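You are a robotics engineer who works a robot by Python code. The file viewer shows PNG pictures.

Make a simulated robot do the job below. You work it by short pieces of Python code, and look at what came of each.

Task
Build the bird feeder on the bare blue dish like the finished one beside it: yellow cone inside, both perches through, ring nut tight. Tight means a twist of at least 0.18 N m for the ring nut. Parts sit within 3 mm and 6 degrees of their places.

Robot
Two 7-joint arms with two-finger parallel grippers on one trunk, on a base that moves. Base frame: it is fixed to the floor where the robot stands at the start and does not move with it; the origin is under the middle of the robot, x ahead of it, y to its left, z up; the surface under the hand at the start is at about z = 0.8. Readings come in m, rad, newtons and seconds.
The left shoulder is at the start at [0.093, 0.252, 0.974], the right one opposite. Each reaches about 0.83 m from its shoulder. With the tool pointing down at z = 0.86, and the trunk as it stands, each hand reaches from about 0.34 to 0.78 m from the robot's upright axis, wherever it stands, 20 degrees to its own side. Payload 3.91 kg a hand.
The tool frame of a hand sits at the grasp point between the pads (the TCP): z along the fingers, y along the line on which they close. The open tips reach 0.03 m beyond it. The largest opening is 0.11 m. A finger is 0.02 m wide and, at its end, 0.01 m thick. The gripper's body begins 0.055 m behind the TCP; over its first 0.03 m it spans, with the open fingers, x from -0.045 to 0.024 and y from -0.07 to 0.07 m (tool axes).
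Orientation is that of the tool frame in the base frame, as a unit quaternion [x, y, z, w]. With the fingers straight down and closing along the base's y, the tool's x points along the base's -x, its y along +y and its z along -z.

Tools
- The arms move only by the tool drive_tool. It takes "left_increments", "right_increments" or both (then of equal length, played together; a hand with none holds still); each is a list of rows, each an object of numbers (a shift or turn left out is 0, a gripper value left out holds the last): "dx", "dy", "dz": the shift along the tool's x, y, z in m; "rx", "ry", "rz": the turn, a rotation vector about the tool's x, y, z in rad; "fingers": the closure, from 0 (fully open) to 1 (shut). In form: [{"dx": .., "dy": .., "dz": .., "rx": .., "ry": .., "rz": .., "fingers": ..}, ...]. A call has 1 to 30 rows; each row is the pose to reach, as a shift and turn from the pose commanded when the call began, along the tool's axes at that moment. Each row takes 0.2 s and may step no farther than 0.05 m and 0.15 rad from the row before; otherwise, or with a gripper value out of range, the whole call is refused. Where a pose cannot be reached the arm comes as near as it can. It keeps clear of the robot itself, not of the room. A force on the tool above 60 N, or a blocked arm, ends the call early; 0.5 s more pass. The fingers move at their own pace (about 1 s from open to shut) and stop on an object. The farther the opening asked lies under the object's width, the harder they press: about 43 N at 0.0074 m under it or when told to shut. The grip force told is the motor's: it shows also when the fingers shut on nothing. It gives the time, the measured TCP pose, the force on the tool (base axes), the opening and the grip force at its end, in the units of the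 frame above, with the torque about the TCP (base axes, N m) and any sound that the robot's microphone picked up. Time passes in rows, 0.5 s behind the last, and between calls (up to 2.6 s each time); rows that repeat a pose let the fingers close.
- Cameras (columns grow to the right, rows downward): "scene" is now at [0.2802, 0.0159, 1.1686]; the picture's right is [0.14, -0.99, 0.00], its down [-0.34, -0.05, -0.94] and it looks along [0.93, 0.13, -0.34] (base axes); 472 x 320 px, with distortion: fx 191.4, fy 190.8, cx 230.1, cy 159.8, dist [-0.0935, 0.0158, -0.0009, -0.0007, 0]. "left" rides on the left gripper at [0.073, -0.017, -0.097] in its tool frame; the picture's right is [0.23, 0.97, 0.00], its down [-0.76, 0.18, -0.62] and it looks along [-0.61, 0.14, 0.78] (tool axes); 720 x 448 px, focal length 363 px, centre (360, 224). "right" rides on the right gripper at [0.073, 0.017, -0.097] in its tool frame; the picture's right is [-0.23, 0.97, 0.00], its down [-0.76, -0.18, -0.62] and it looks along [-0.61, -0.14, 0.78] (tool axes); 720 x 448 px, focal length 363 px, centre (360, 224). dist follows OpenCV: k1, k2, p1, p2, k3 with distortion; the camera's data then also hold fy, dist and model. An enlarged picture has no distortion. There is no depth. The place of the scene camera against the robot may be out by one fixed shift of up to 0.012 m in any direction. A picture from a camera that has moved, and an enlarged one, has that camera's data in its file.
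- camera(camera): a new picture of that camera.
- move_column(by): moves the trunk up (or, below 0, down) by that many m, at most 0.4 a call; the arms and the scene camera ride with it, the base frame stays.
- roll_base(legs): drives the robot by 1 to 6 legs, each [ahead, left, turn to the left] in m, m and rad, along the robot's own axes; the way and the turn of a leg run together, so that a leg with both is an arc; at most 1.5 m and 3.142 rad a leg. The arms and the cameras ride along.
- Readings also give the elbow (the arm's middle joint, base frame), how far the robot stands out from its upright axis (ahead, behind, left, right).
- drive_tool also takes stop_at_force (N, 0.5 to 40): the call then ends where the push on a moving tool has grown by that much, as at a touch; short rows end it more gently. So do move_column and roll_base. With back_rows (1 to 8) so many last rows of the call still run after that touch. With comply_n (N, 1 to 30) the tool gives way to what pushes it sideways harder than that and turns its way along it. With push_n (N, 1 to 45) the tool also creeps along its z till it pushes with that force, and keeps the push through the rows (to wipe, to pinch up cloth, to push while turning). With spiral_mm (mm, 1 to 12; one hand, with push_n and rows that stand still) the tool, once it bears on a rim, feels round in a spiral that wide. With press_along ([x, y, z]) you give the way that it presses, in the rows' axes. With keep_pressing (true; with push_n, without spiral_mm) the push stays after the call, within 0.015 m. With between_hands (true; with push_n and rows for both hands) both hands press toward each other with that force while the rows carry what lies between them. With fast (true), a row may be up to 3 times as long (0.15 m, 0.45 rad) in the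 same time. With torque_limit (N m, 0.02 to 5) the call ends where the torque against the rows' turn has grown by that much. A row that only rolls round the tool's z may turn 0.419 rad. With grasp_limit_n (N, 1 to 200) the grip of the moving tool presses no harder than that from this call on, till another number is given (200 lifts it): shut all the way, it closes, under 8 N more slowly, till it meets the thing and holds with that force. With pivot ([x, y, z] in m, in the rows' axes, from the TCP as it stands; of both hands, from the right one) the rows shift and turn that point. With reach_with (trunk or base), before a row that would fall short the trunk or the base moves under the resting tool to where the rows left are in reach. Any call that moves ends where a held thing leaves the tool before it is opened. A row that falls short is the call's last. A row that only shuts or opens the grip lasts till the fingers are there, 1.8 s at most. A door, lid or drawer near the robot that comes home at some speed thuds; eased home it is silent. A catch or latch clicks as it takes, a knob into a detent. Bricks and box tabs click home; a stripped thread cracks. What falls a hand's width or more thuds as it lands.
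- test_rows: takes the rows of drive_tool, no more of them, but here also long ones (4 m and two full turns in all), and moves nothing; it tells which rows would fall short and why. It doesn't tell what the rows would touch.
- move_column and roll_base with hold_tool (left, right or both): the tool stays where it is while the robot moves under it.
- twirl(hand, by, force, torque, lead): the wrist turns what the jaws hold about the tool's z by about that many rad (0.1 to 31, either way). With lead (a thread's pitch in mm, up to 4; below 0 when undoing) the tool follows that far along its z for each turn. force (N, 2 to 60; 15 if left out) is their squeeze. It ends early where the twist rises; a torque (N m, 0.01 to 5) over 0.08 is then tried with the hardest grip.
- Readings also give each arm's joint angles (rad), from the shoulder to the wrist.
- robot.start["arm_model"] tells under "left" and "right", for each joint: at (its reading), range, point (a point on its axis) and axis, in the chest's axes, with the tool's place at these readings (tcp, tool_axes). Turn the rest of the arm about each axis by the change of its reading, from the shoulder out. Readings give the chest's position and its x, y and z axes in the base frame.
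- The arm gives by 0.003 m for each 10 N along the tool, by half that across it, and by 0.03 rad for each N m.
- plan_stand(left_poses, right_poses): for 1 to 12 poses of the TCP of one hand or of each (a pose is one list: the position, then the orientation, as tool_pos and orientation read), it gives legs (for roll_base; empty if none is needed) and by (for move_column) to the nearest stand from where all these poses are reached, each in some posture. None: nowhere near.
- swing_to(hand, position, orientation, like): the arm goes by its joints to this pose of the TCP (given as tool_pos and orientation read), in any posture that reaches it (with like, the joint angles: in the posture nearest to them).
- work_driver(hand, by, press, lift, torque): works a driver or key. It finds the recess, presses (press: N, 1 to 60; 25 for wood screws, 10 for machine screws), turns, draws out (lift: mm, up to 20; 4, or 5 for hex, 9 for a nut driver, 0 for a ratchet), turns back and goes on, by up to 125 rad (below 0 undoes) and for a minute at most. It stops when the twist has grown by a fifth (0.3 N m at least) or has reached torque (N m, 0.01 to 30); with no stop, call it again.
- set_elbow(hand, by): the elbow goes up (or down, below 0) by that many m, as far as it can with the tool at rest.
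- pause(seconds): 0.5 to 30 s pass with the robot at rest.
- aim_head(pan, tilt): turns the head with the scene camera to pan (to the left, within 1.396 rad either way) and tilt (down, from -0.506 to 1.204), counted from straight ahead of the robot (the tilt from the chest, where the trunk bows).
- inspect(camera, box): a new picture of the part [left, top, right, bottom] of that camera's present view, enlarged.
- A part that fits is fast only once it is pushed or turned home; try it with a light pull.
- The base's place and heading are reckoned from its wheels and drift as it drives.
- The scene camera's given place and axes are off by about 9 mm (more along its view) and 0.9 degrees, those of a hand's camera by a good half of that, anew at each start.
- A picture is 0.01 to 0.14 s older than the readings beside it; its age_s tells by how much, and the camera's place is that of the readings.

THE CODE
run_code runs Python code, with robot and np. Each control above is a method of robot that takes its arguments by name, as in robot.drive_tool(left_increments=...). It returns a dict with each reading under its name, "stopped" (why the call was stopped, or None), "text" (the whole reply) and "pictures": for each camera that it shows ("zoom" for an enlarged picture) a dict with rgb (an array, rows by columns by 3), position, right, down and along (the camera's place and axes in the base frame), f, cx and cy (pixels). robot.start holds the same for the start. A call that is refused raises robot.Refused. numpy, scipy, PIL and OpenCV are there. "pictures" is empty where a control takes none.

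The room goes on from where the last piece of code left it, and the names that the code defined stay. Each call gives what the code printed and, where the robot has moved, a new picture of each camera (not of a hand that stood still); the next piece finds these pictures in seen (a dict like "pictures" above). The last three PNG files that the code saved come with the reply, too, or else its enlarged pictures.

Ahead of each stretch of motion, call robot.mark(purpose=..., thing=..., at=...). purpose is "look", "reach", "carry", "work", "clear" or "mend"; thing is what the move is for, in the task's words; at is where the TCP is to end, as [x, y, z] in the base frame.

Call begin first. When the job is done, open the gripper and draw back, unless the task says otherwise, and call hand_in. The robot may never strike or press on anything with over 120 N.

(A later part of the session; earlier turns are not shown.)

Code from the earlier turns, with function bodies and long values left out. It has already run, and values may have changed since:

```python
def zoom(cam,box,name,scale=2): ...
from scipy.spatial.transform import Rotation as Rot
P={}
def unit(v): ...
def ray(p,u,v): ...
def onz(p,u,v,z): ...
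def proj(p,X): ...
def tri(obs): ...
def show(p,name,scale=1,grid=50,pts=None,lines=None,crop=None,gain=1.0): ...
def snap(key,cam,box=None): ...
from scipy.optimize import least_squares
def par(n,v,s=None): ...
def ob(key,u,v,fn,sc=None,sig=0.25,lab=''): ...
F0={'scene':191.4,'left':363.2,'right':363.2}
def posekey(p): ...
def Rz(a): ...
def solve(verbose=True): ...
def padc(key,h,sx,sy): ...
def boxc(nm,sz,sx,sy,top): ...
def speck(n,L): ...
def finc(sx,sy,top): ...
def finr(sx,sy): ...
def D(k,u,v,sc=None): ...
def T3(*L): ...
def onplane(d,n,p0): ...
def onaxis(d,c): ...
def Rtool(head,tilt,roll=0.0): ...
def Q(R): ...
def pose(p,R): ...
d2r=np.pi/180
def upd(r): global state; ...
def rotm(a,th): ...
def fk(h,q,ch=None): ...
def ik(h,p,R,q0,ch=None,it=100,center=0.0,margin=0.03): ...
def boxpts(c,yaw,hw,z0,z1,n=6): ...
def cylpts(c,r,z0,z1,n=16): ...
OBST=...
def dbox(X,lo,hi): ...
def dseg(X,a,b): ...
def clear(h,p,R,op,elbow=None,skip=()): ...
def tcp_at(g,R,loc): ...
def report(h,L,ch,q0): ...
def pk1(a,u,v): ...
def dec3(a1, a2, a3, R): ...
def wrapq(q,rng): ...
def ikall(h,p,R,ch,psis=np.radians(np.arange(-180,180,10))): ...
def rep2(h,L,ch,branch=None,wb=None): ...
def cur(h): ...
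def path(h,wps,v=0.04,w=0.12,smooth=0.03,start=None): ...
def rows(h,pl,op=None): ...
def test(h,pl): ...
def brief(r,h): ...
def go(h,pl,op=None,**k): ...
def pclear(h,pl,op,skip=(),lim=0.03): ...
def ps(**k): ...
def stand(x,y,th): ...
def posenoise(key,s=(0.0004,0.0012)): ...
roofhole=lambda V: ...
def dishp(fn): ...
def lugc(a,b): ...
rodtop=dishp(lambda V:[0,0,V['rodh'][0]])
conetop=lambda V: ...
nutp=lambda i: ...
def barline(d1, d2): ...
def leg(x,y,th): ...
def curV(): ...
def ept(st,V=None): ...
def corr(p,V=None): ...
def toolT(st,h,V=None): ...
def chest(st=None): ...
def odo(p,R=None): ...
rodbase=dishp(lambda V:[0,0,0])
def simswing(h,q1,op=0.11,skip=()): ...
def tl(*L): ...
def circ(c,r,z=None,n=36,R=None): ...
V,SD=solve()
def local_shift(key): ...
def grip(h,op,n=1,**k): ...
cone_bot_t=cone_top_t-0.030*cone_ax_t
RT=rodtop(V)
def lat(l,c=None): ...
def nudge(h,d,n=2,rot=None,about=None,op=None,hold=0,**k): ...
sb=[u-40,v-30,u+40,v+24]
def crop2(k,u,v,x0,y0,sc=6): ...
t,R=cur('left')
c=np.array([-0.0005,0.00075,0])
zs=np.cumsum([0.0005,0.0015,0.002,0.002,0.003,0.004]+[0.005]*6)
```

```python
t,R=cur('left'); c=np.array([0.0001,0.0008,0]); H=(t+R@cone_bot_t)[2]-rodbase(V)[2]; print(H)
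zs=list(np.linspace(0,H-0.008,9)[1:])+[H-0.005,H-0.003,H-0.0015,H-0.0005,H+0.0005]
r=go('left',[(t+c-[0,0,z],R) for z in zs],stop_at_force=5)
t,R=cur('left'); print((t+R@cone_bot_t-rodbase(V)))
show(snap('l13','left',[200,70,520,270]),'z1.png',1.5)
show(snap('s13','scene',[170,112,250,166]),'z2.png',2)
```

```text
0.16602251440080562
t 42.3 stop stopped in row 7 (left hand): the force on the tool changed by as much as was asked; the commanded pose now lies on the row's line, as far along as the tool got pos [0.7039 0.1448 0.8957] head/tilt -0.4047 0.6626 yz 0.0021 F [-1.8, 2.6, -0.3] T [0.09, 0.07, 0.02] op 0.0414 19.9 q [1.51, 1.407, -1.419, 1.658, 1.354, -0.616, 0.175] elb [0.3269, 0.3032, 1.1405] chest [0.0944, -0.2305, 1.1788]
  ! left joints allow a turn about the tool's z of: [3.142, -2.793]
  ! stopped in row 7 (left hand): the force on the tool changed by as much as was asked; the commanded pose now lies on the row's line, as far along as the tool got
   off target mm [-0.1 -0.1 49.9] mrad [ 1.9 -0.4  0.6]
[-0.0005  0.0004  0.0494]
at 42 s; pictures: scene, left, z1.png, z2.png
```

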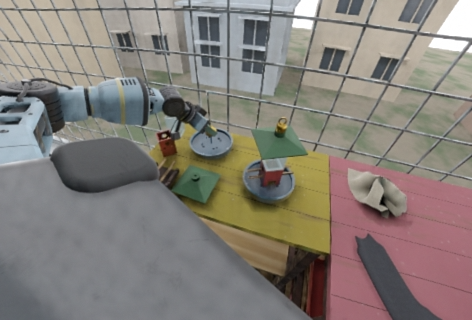

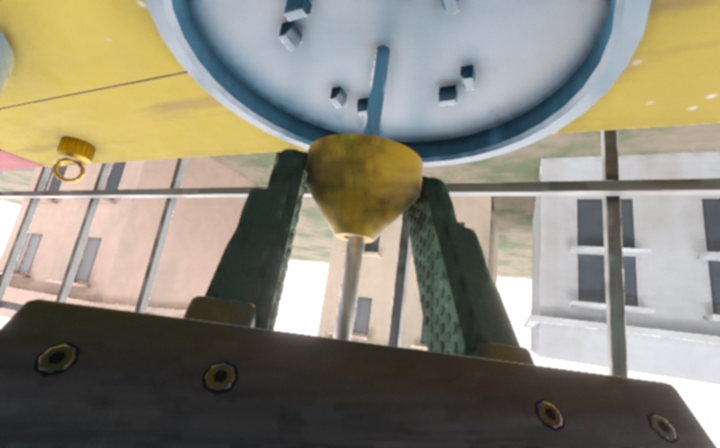

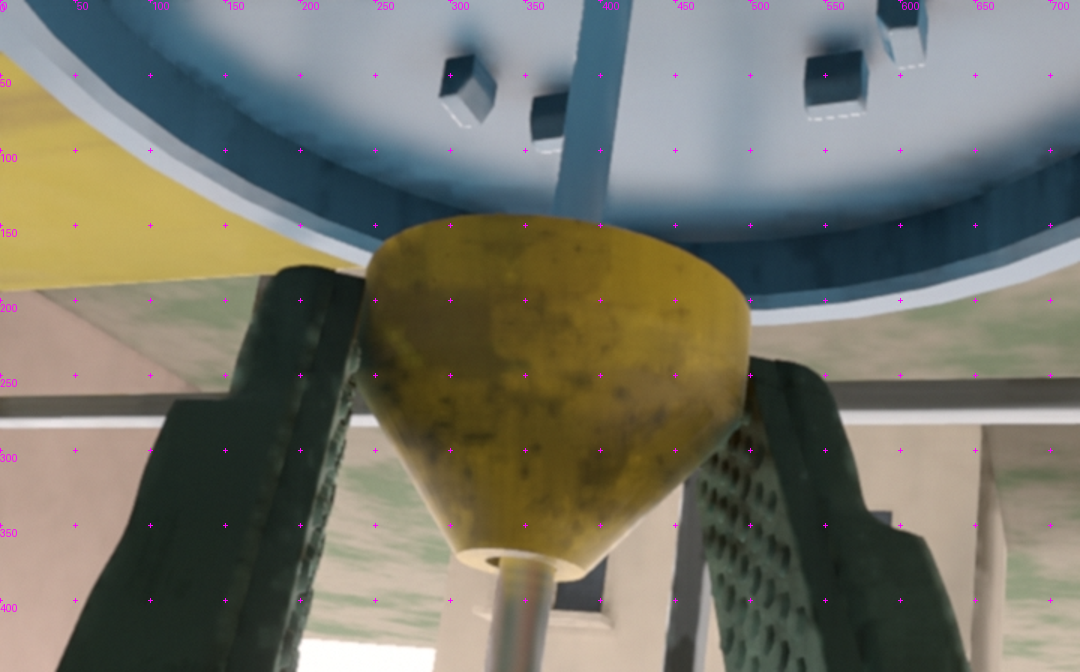

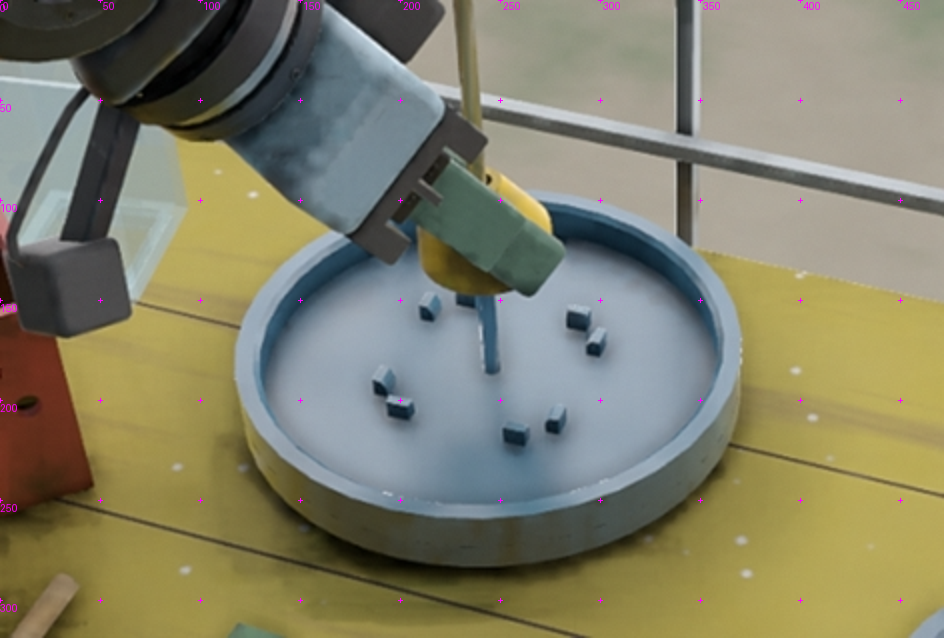

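```python
t,R=cur('left'); c=np.array([-0.0007,0.0011,0]); cb=t+R@cone_bot_t
pl=[]
for s in np.arange(1,9)/8:
    dR=Rz(0.42*max(0,(s-0.125)/0.875)); pl.append((cb+c+dR@(t-cb)-[0,0,0.040*s],dR@R))
pclear('left',pl+[(pl[-1][0]-[0,0,0.01],pl[-1][1])],0.055)
r=go('left',pl,stop_at_force=8)
t,R=cur('left'); print((t+R@cone_bot_t-rodbase(V)))
show(snap('l14','left',[200,70,520,270]),'z1.png',1.5)
show(snap('s14','scene',[170,112,250,166]),'z2.png',2)
```

```text
{'rod': ('body', 0.01, 3), 'roof': ('cam', 0.029, 8)}
t 44.5 stop None pos [0.7016 0.1382 0.8555] head/tilt 0.0178 0.6689 yz -0.0008 F [0.1, -0.6, -0.8] T [0.03, 0.0, -0.03] op 0.0414 19.9 q [1.4, 1.323, -1.395, 1.731, 0.756, -0.773, 1.049] elb [0.3447, 0.2903, 1.1158] chest [0.0945, -0.2308, 1.1788]
  ! left joints allow a turn about the tool's z of: [4.189, -2.094]
   off target mm [-0.1 -2.  -0.2] mrad [-2.8 -6.3  2.6]
[-0.0011 -0.0006  0.0093]
at 45 s; pictures: scene, left, z1.png, z2.png
```

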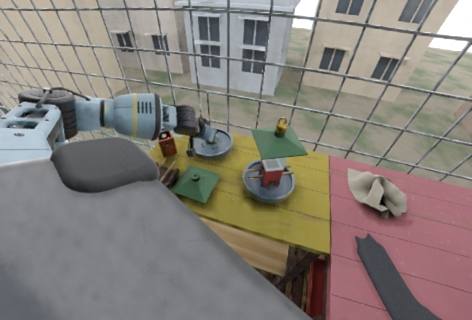

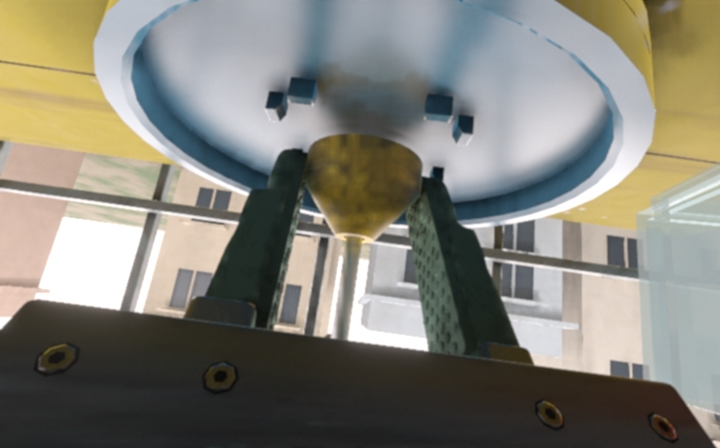

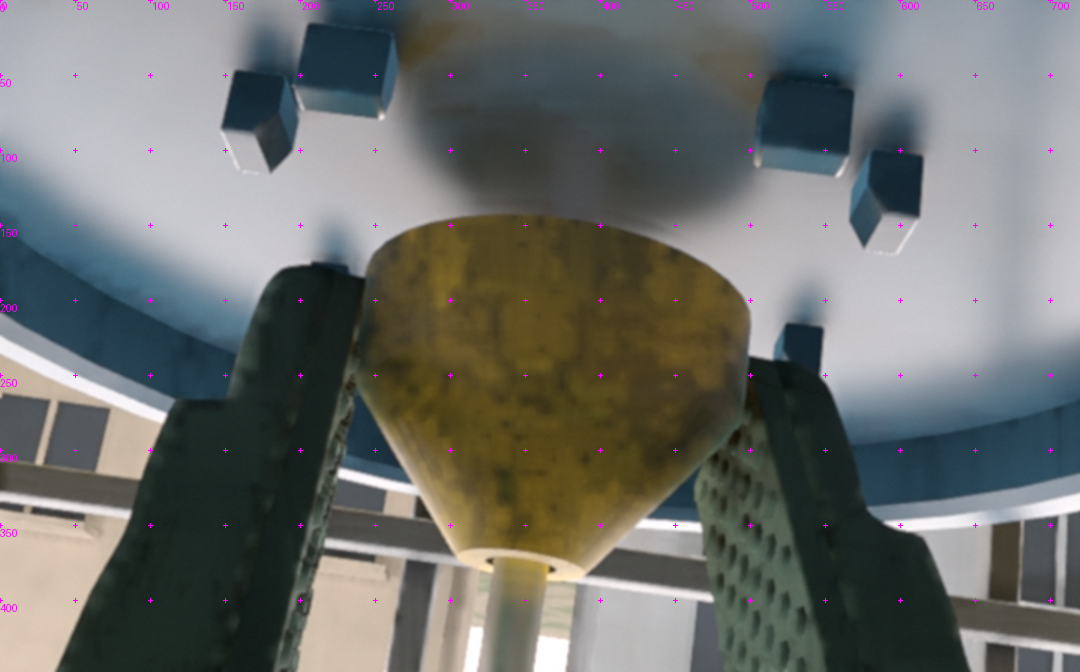

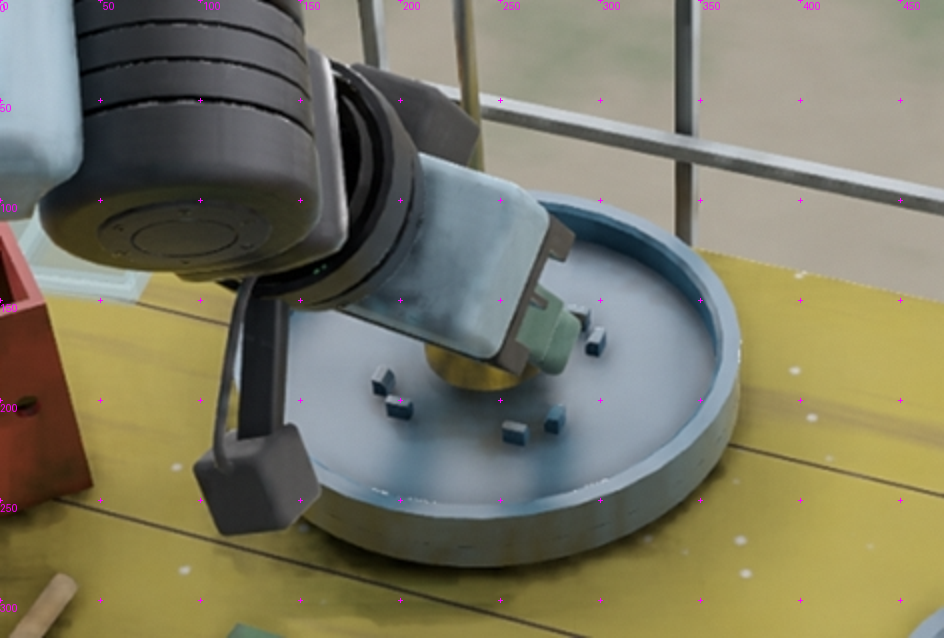

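```python
t,R=cur('left')
r=go('left',[(t-[0,0,z],R) for z in [0.003,0.0055,0.007,0.008,0.009,0.0098,0.0105]],stop_at_force=3)
t,R=cur('left'); print((t+R@cone_bot_t-rodbase(V)))
show(snap('l15','left',[200,70,520,270]),'z1.png',1.5)
posenoise('l14',(0.0008,0.002))
for a,b,u,v in [('-o','-1',309,23),('-o','-0',393,28),('-o','0',768,78),('-o','1',854,89),('-1','-o',234,70),('-1','-i',284,74),('-1','i',872,150),('-1','o',923,155),('0','i',786,323),('0','o',824,327)]: ob('l14',u,v,lugc(a,b),lab='lug',sig=0.6)
V,SD=solve(); print(V['dish'],V['lug'],V['floor'],V['zt'],V[posekey(P['l14'])],V['c_left'],V['e1'])
```

```text
t 46.9 stop stopped in row 7 (left hand): the force on the tool changed by as much as was asked; the commanded pose now lies on the row's line, as far along as the tool got pos [0.7024 0.1379 0.8459] head/tilt 0.0197 0.6663 yz -0.0014 F [0.3, -0.2, 0.6] T [0.06, -0.03, 0.02] op 0.0414 19.5 q [1.382, 1.311, -1.398, 1.712, 0.744, -0.757, 1.059] elb [0.3436, 0.2912, 1.1132] chest [0.0945, -0.2309, 1.1788]
  ! left joints allow a turn about the tool's z of: [4.363, -2.094]
  ! stopped in row 7 (left hand): the force on the tool changed by as much as was asked; the commanded pose now lies on the row's line, as far along as the tool got
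   off target mm [ 0.8 -0.3  0.9] mrad [-0.7  2.5  1.9]
[-0.0003 -0.0009 -0.0003]
rms 0.38855472543732467
[0.717  0.1379 0.1923] [0.0288 0.0337 0.017  0.0247] [0.014] [0.8005] [-0.      0.0002 -0.0001  0.0003  0.0001 -0.0003] [ 0.0008 -0.0046  0.0051  0.005  -0.003   0.0043] [-0.0001 -0.0011  0.     -0.0005  0.0001 -0.0074]
at 47 s; pictures: scene, left, z1.png
```

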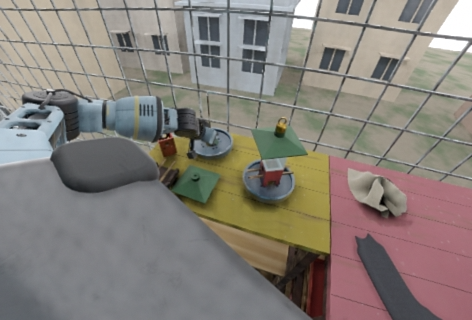

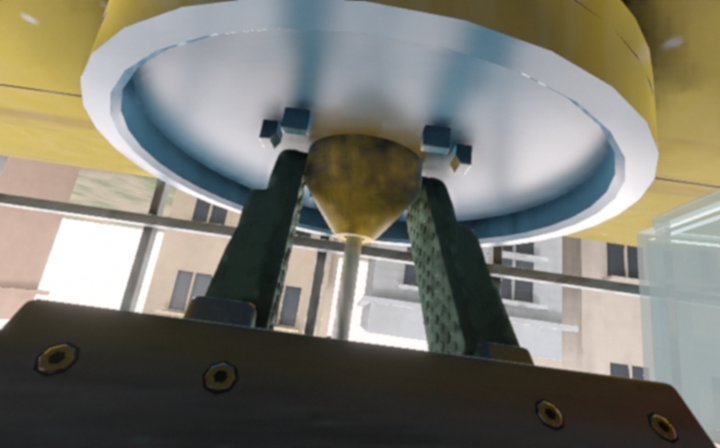

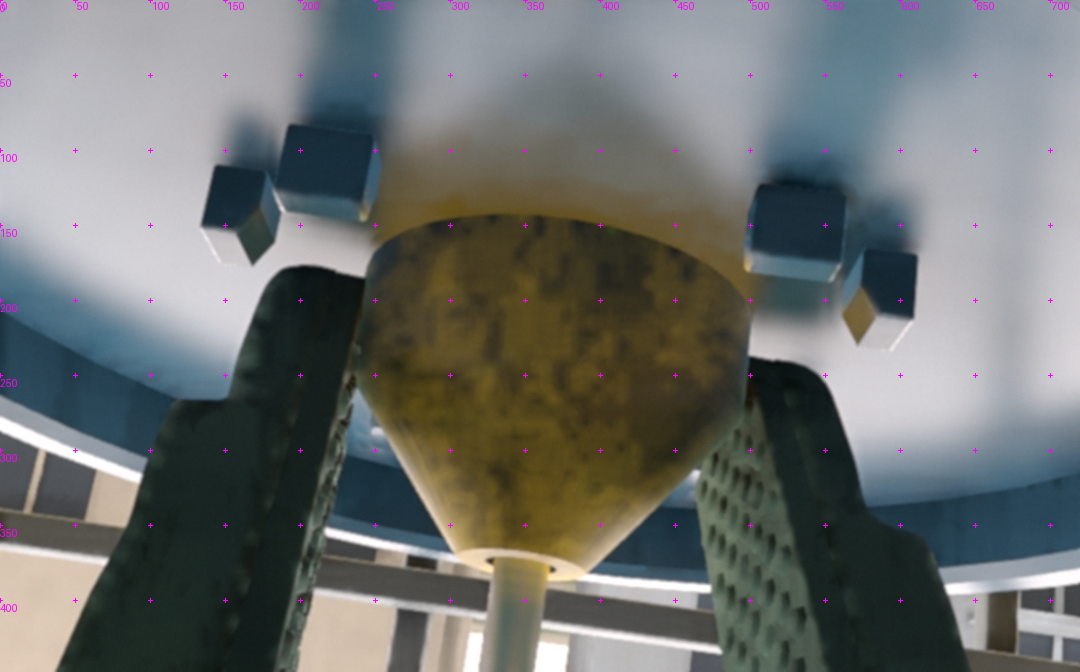

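```python
zt=V['zt'][0]
Rr=Rtool(V['red'][2],35*d2r); fw=Rz(V['red'][2])[:,0]
gr=np.array([V['red'][0],V['red'][1],zt+0.045])-0.003*fw; pr=tcp_at(gr,Rr,[0,0,0.03])
t,R=cur('left')
w1=t-0.06*R[:,2]+[0,0,0.005]
w2=np.array([0.62,0.17,0.945])
pre=pr-0.06*Rr[:,2]
pl=path('left',[(w1,R),(w2,Rtool(0.5,36*d2r)),(pre,Rr)],v=0.03,smooth=0.015); test('left',pl); pclear('left',pl,0.078)
robot.mark(purpose='clear',thing='yellow cone',at=odo(w1))
r=grip('left',0.056)
robot.mark(purpose='reach',thing='red housing',at=odo(pr))
r=go('left',pl,op=0.078)
def boxlines(c,Rm,hw,z0,z1):
    q=[(-1,-1),(1,-1),(1,1),(-1,1),(-1,-1)]; f=lambda a,b,z:np.array(c)+Rm@[a*hw,b*hw,z]
    return [[f(a,b,z) for a,b in q] for z in(z0,z1)]+[[f(a,b,z0),f(a,b,z1)] for a,b in q[:4]]
show(corr(snap('l16','left',[160,0,560,250])),'z1.png',1.5,lines=boxlines([*V['red'][:2],zt],Rz(V['red'][2]),0.0278,0,0.0795))
```

```text
12 rows: every row is in reach
{'rod': ('body', 0.017, 0), 'dish': ('fing+', 0.028, 0), 'red': ('fing+', 0.019, 10)}
t 47.5 stop None pos [0.7022 0.1378 0.8459] head/tilt 0.0198 0.6662 yz -0.0014 F [-0.4, 0.1, -0.5] T [-0.02, 0.03, -0.02] op 0.0554 0.0 q [1.382, 1.311, -1.398, 1.712, 0.742, -0.757, 1.059] elb [0.3436, 0.2912, 1.1132] chest [0.0945, -0.2309, 1.1788]
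  ! left_mean force: [0.02, -0.2, 0.52]
  ! right_mean force: [0.08, -0.08, -0.05]
  ! left joints allow a turn about the tool's z of: [4.363, -2.094]
t 50.3 stop None pos [0.5751 0.2271 0.9189] head/tilt 0.9688 0.6083 yz 0.0032 F [0.0, 0.1, -0.2] T [0.0, 0.01, 0.03] op 0.0778 0.0 q [1.374, 1.562, -1.286, 2.08, 0.805, -1.456, 1.878] elb [0.2842, 0.3275, 1.1622] chest [0.0945, -0.2309, 1.1788]
  ! left joints allow a turn about the tool's z of: [4.887, -1.047]
   off target mm [-1.   0.8 -0.3] mrad [-0.3  4.1  4.6]
at 50 s; pictures: scene, left, z1.png
```

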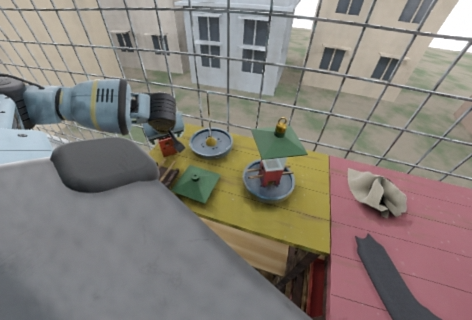

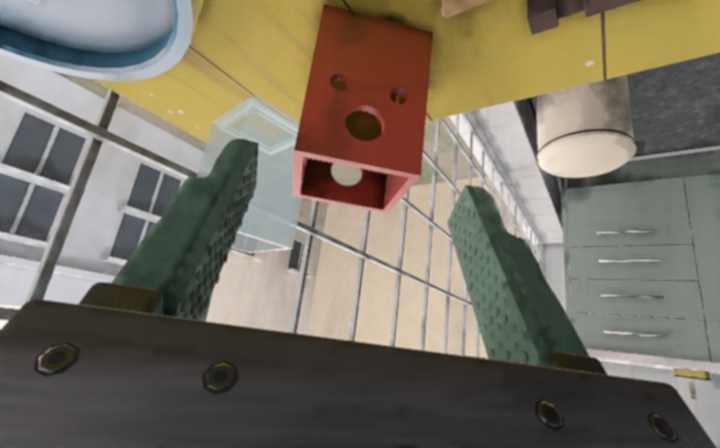

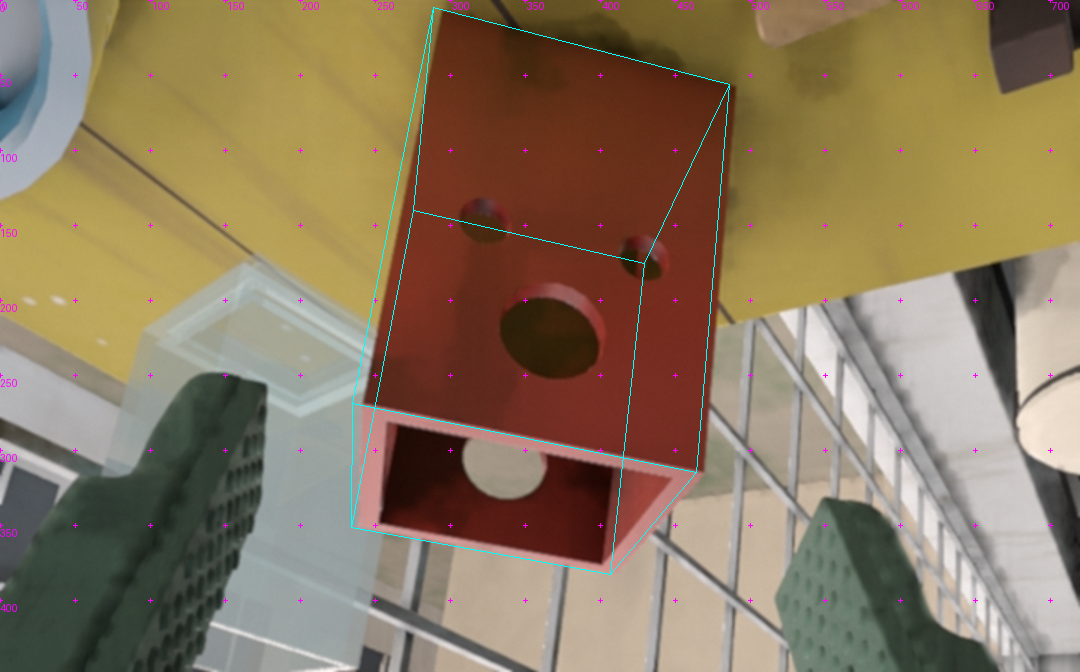

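```python
posenoise('l16',(0.0008,0.002))
for sx,sy,top,u,v in [(-1,1,1,704,472),(-1,-1,1,362,404),(1,-1,1,358,529),(1,1,1,616,574),(-1,1,0,736,86),(-1,-1,0,443,11)]: ob('l16',u,v,boxc('red','redsz',sx,sy,top),lab='red',sig=0.5)
V,SD=solve(); print(V['red'],V[posekey(P['l16'])],V['c_left'],V['e1'])
zt=V['zt'][0]
gr=local_shift('l16')(np.array([V['red'][0],V['red'][1],zt+0.045])-0.003*fw); pr=tcp_at(gr,Rr,[0,-0.0003,0.03])
r=go('left',path('left',[(pr,Rr)],v=0.018))
r=grip('left',0,n=1,grasp_limit_n=20)
show(snap('l17','left',[100,0,620,325]),'z1.png',1.5)
show(snap('l17b','left',[290,0,470,112]),'z2.png',1.5)
show(snap('l17c','left',[250,190,470,327]),'z3.png',1.5)
```

```text
rms 0.39516893804704606
[0.6072 0.2713 0.9643] [-0.0006  0.0002 -0.0004  0.0004 -0.0007 -0.0003] [ 0.0007 -0.0045  0.0047  0.0053 -0.0028  0.0041] [ 0.0003 -0.0013  0.     -0.0006 -0.     -0.0077]
t 51.6 stop None pos [0.5964 0.2561 0.8697] head/tilt 0.9572 0.6111 yz 0.0028 F [0.6, -0.4, -0.3] T [0.0, 0.01, -0.01] op 0.0778 0.1 q [1.302, 1.51, -1.328, 1.909, 0.745, -1.297, 1.854] elb [0.2968, 0.3195, 1.1431] chest [0.0944, -0.2308, 1.1788]
  ! left joints allow a turn about the tool's z of: [4.887, -1.047]
   off target mm [ 1.5  0.7 -0.2] mrad [ 1.8  2.1 -7. ]
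t 53.3 stop None pos [0.5965 0.2559 0.8696] head/tilt 0.9572 0.6111 yz 0.0028 F [-0.4, -0.4, 0.1] T [0.0, 0.01, 0.03] op 0.0554 16.8 q [1.3, 1.51, -1.328, 1.909, 0.744, -1.297, 1.854] elb [0.2968, 0.3195, 1.1431] chest [0.0945, -0.2309, 1.1788]
  ! left_mean force: [-0.16, -0.14, -0.07]
  ! right_mean force: [0.12, -0.17, -0.19]
  ! left joints allow a turn about the tool's z of: [4.887, -1.047]
at 53 s; pictures: scene, left, z1.png, z2.png, z3.png
```

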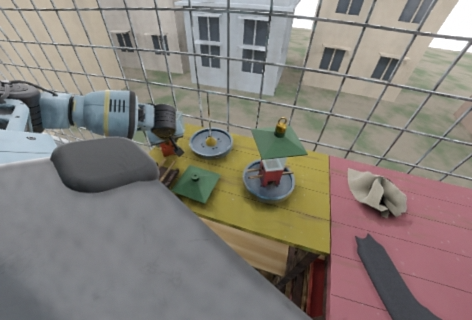

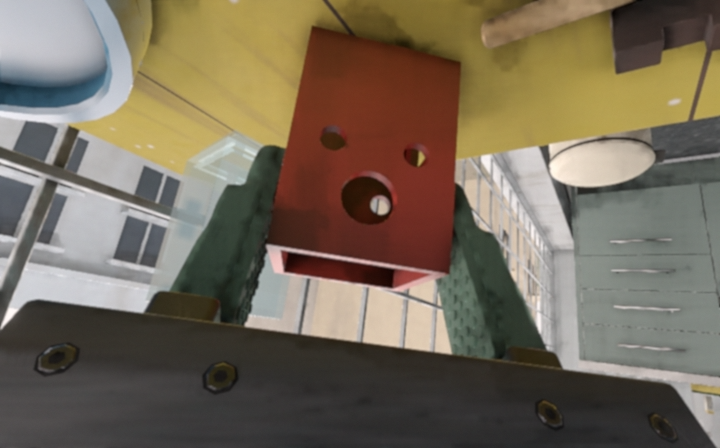

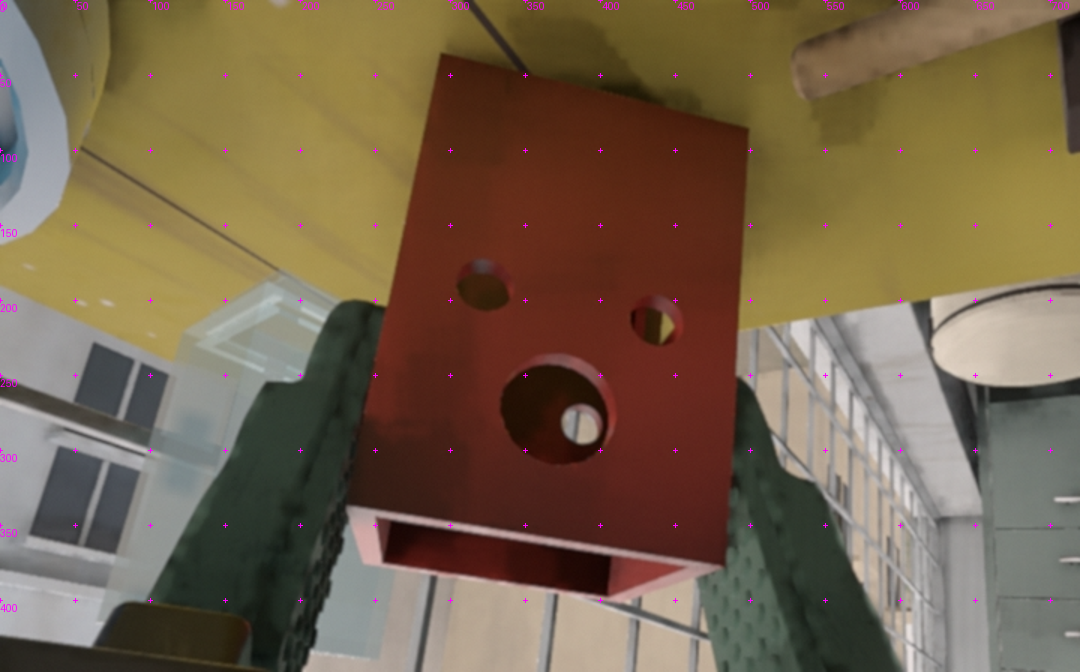

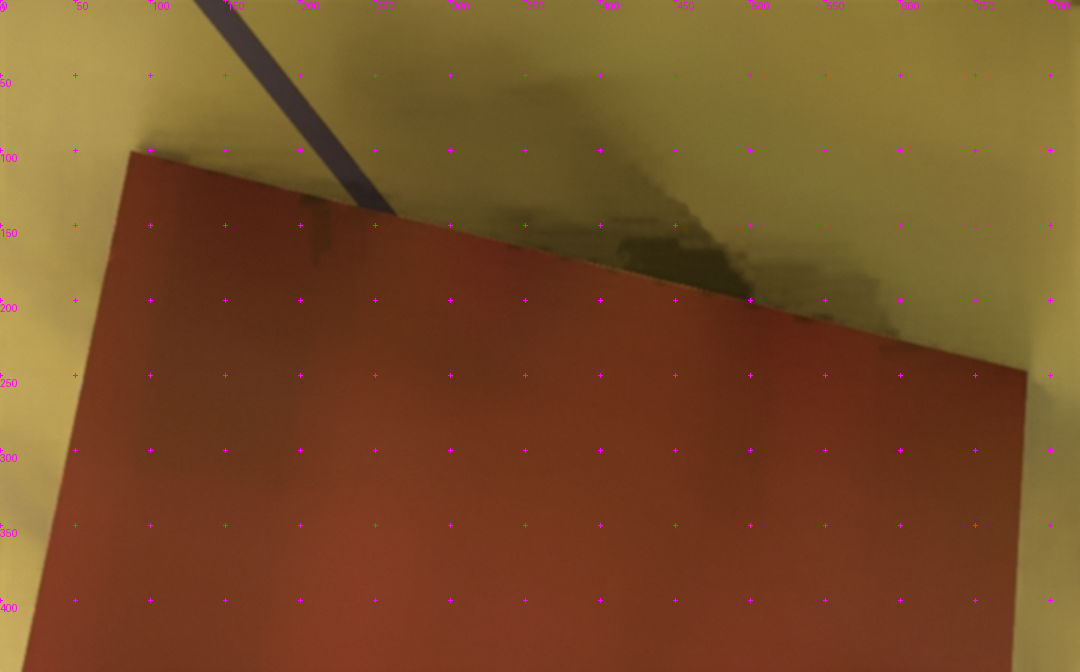

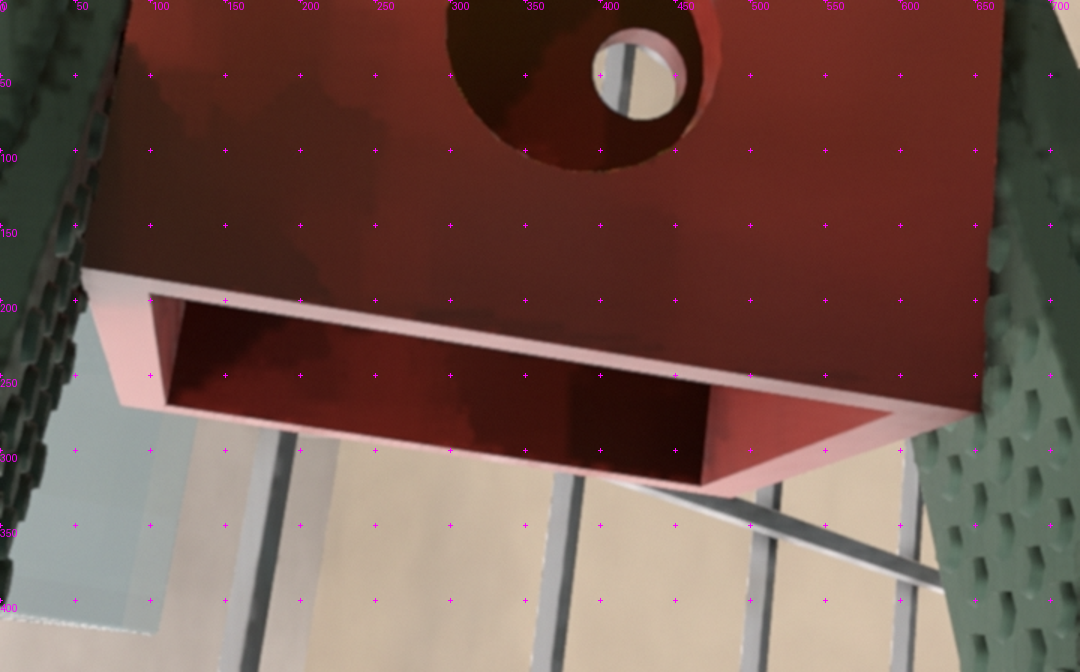

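```python
def pnp(L,t0,R0,prior=None):
    """L: list of (local xyz,(key,u,v[,sc]))"""
    dd=[(np.array(x,float),D(*l)) for x,l in L]
    def f(x):
        R=Rot.from_rotvec(x[3:]).as_matrix()@R0
        r=np.concatenate([(proj(q,t0+x[:3]+R@X)[0]-[u,v])*F0[q['cam']]/q['f'] for X,(q,u,v) in dd])
        return r if prior is None else np.r_[r,0.25*x/np.array(prior)]
    s=least_squares(f,np.zeros(6),x_scale=0.01); print('pnp res',s.fun[:2*len(dd)].round(2))
    return t0+s.x[:3],Rot.from_rotvec(s.x[3:]).as_matrix()@R0
a,_,hh=V['redsz']
to,Ro=pnp([([-a,-a,0],('l17b',130,150)),([-a,a,0],('l17b',1028,371)),([-a,-a,hh],('l17c',78,266)),([-a,a,hh],('l17c',981,412)),([a,-a,hh],('l17c',121,404)),([a,a,hh],('l17c',733,498))],np.array([*V['red'][:2],zt]),Rz(V['red'][2]))
t,R=cur('left'); red_t=R.T@(to-t); red_R=R.T@Ro
print(to,Rot.from_matrix(Ro).as_rotvec(),red_t,red_R, 'mid',red_t+red_R@[0,0,0.06])
def tool_for(obj_p,obj_R,o_t,o_R):
    Rt=obj_R@o_R.T; return np.array(obj_p)-Rt@o_t,Rt
RB=rodbase(V); RT=rodtop(V); Rd=Rz(V['dish'][2])
wps=[tool_for(to+[0,0,0.10],Ro,red_t,red_R),tool_for([0.635,0.215,1.055],Rz(0.6),red_t,red_R),tool_for(RT+[0,0,0.035],Rd,red_t,red_R),tool_for(RT-[0,0,0.05],Rd,red_t,red_R),tool_for(RB+[0,0,0.016],Rd,red_t,red_R)]
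pl=path('left',wps,v=0.03,smooth=0.013); test('left',pl); pclear('left',pl,0.056,skip=('red',))
for p,Rr_ in pl: print(((p+Rr_@red_t-RT)*1000).round(0),end=' ')
```

```text
pnp res [ 0.1   0.02 -0.04 -0.08 -0.06 -0.03  0.05  0.04  0.11  0.13 -0.16 -0.09]
[0.6074 0.2708 0.801 ] [0.0011 0.0015 0.9632] [ 0.0243 -0.0006  0.0668] [[-0.8185  0.0056 -0.5744]
 [ 0.006   1.      0.0012]
 [ 0.5744 -0.0025 -0.8186]] mid [-0.0101 -0.0005  0.0177]
22 rows: every row is in reach
{'rod': ('body', 0.01, 18)}
[-110.  133. -223.] [-110.  133. -196.] [-110.  133. -166.] [-109.  131. -137.] [-105.  123. -109.] [-100.  113.  -81.] [-95. 103. -53.] [-90.  93. -25.] [-84.  83.   2.] [-71.  68.  19.] [-49.  47.  25.] [-27.  26.  29.] [-6.  6. 31.] [-0.  0. 11.] [ -0.  -0. -18.] [ -0.  -0. -48.] [ -0.  -0. -77.] [  -0.   -0. -107.] [  -0.   -0. -136.] [  -0.   -0. -166.] [  -0.   -0. -193.] [  -0.   -0. -206.]
at 53 s; pictures: scene
```

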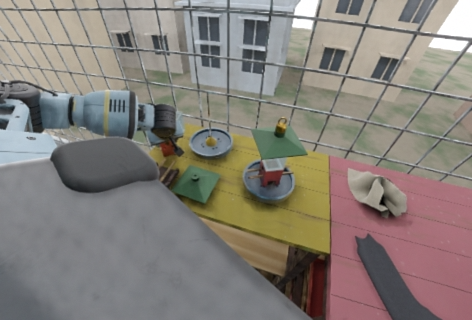

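```python
robot.mark(purpose='carry',thing='red housing',at=odo(tool_for(RB,Rd,red_t,red_R)[0]))
pl=path('left',wps,v=0.026,smooth=0.013)
r=go('left',pl)
show(snap('l18','left',[240,0,520,175]),'z1.png',1.5)
show(snap('s18','scene',[170,112,250,166]),'z2.png',2)
show(snap('l18c','left',[250,190,470,327]),'z3.png',1.5)
```

```text
t 58.7 stop None pos [0.6977 0.1346 0.8997] head/tilt 0.1899 0.6205 yz -0.0009 F [-0.6, 0.5, -0.8] T [0.0, 0.01, 0.03] op 0.0554 17.0 q [1.372, 1.314, -1.21, 1.803, 0.815, -1.052, 1.121] elb [0.346, 0.2898, 1.1147] chest [0.0949, -0.2309, 1.1781]
  ! left joints allow a turn about the tool's z of: [4.189, -1.92]
   off target mm [-1.  -0.4  0.4] mrad [-0.4 -8.9  3.3]
at 59 s; pictures: scene, left, z1.png, z2.png, z3.png
```

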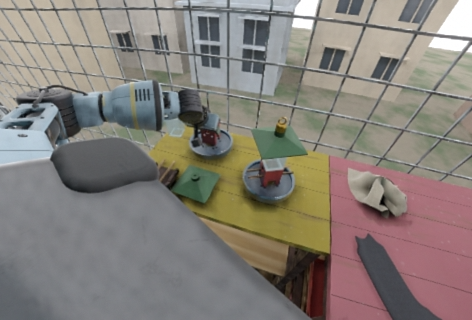

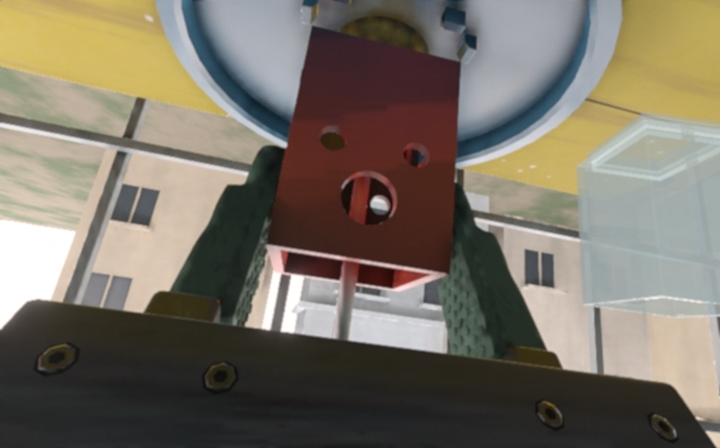

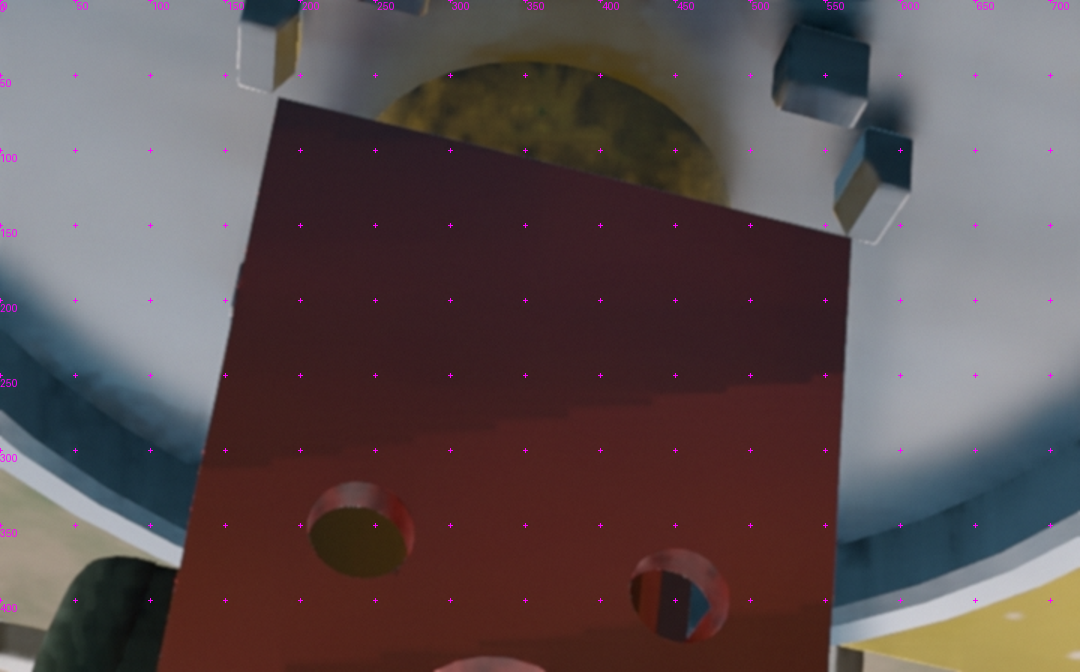

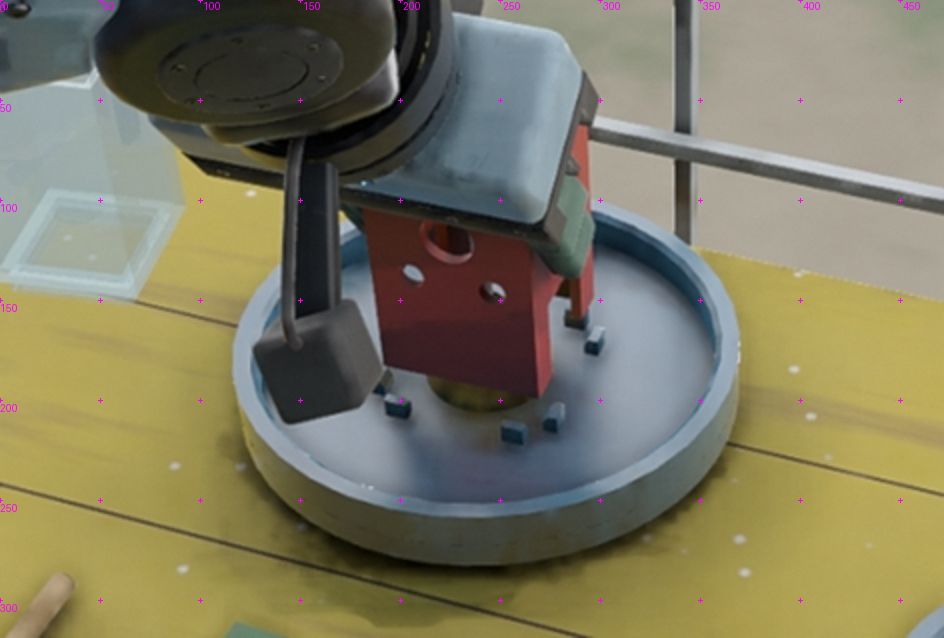

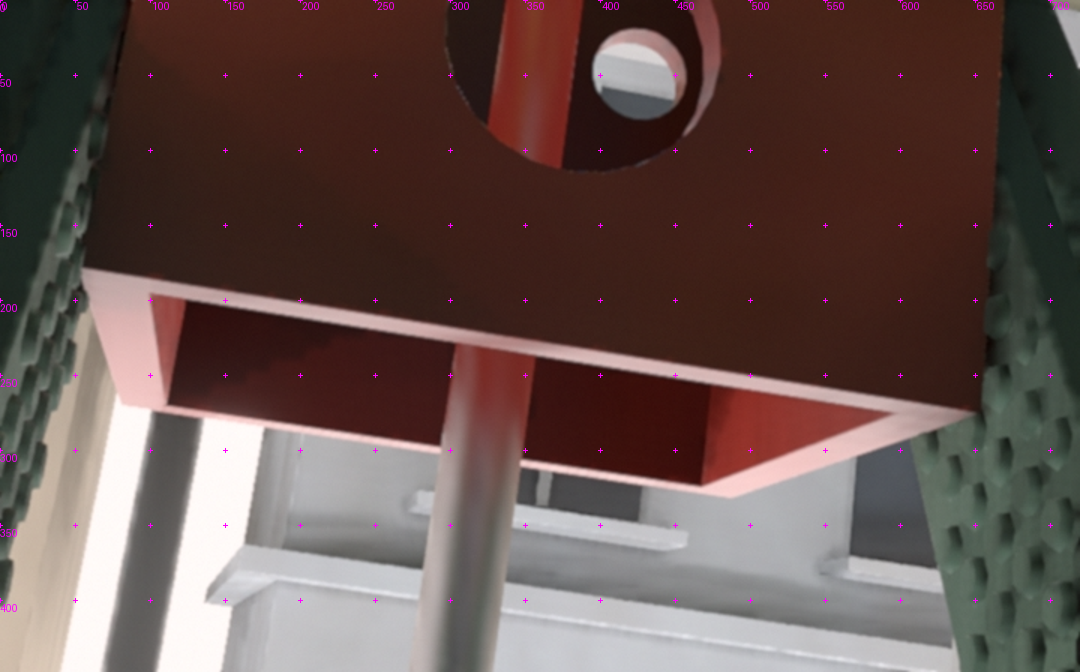

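```python
t,R=cur('left'); to=t+R@red_t; Ro=R@red_R
print('by reading',Rd.T@(to-RB),Rot.from_matrix(Rd.T@Ro).as_rotvec())
for a_,b_,u,v in [('-o','0',797,22),('-o','1',870,44),('-1','i',867,127),('-1','o',913,140)]:
    print('lug seen - model',Rd.T@(onz(*D('l18',u,v),RB[2])-lugc(a_,b_)(V)))
print([lat(l) for l in [('l18c',410,665),('l18c',494,665),('l18c',503,10),('l18c',580,10)]])
q=corr(P['s18'])
show(q,'z1.png',6,crop=(170,140,320,235),grid=0,pts=[lugc(a_,b_)(V) for a_,b_ in [('-o','0'),('-o','1'),('-o','-0'),('-o','-1'),('-1','-i'),('-1','-o'),('0','-i'),('0','-o')]]+[to+Ro@[sx*a,sy*a,0] for sx,sy in[(-1,-1),(-1,1),(1,-1)]])
```

```text
by reading [-0.0005 -0.0003  0.0165] [-0.0021 -0.0086  0.0033]
lug seen - model [-0.0018 -0.0002  0.    ]
lug seen - model [-0.0015 -0.0004  0.    ]
lug seen - model [-0.0017 -0.0006  0.    ]
lug seen - model [-0.0016 -0.0005  0.    ]
[(-2.95, 0.9283), (3.04, 0.9275), (-3.16, 0.8772), (2.96, 0.8763)]
at 59 s; pictures: z1.png
```

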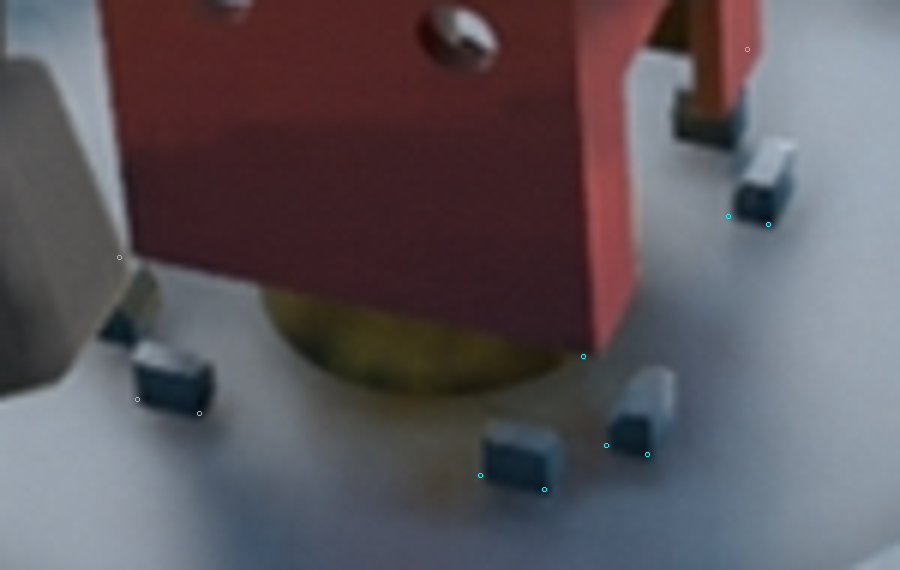

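```python
def lower(h,d,rot,about,zs,**k):
    t,R=cur(h); dR=Rot.from_rotvec(rot).as_matrix(); t2=about+dR@(t-about)+np.array(d)
    return go(h,[(t2-[0,0,z],dR@R) for z in zs],**k)
r=lower('left',Rd@[-0.0011,0.0001,0],Rd@[0.001,0.006,-0.002],to,[0.003,0.006,0.008,0.010,0.012,0.0135,0.015,0.016,0.017,0.018],stop_at_force=4)
t,R=cur('left'); to=t+R@red_t; Ro=R@red_R
print('by reading',Rd.T@(to-RB),Rot.from_matrix(Rd.T@Ro).as_rotvec())
show(snap('l19','left',[260,0,500,150]),'z1.png',1.5)
show(snap('s19','scene',[170,112,250,166]),'z2.png',2)
```

```text
t 61.5 stop stopped in row 10 (left hand): the force on the tool changed by as much as was asked; the commanded pose now lies on the row's line, as far along as the tool got pos [0.6962 0.135  0.8849] head/tilt 0.1912 0.6121 yz -0.0026 F [0.0, 0.5, 0.0] T [0.06, -0.07, -0.01] op 0.0554 16.7 q [1.344, 1.304, -1.216, 1.785, 0.796, -1.026, 1.134] elb [0.345, 0.2887, 1.1099] chest [0.0947, -0.2309, 1.178]
  ! left joints allow a turn about the tool's z of: [4.189, -1.92]
  ! stopped in row 10 (left hand): the force on the tool changed by as much as was asked; the commanded pose now lies on the row's line, as far along as the tool got
   off target mm [-0.8  0.5  3.1] mrad [-3.1  1.9  3.3]
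by reading [-0.0024  0.0003  0.0016] [-0.0037 -0.0002  0.0047]
at 61 s; pictures: scene, left, z1.png, z2.png
```

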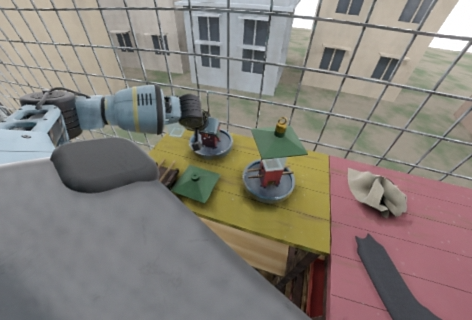

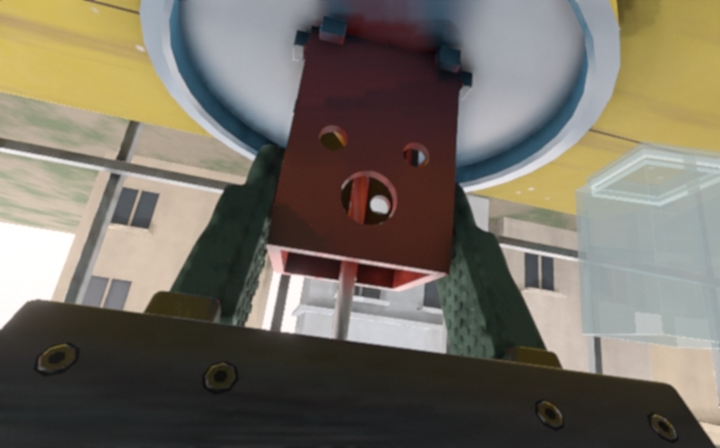

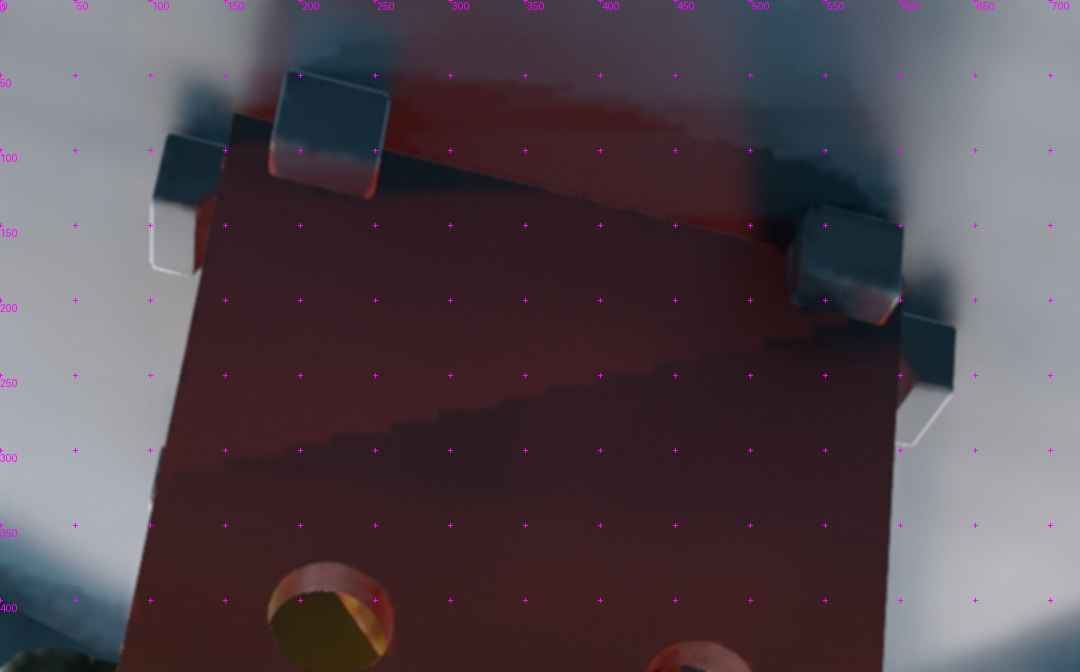

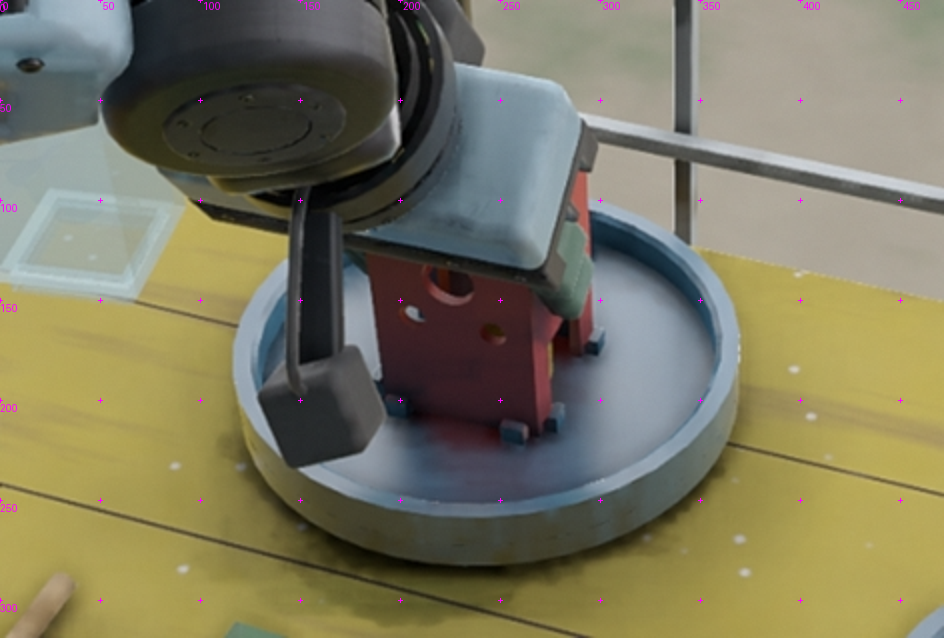

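```python
OBST['red']=boxpts(RB,V['dish'][2],0.028,0.815,0.895)
pn,pf=np.array([0.4219,0.1803,0.809]),np.array([0.569,0.2048,0.809]); pd=unit(pf-pn); ph=np.arctan2(pd[1],pd[0])
TP=18*d2r; Rg=Rtool(ph,TP)
def perch_grasp(pn,pd,Rg,clr=0.0012):
    g=pn+0.018*pd; g[2]=zt+clr+0.01*np.sin(TP); return tcp_at(g+0.001*pd,Rg,[0,-0.0003,0.0295])
pg=perch_grasp(pn,pd,Rg)
t,R=cur('left'); w1=t-0.07*R[:,2]
pl=path('left',[(w1,R),(pg+[0.02,0,0.09],Rg),(pg+[0,0,0.022],Rg)],v=0.035,smooth=0.02); test('left',pl+[(pg,Rg)]); pclear('left',pl,0.072)
```

```text
13 rows: every row is in reach
{'rod': ('body', 0.021, 0), 'red': ('fing-', 0.007, 0), 'roof': ('fing-', 0.017, 11)}
at 61 s; pictures: scene
```

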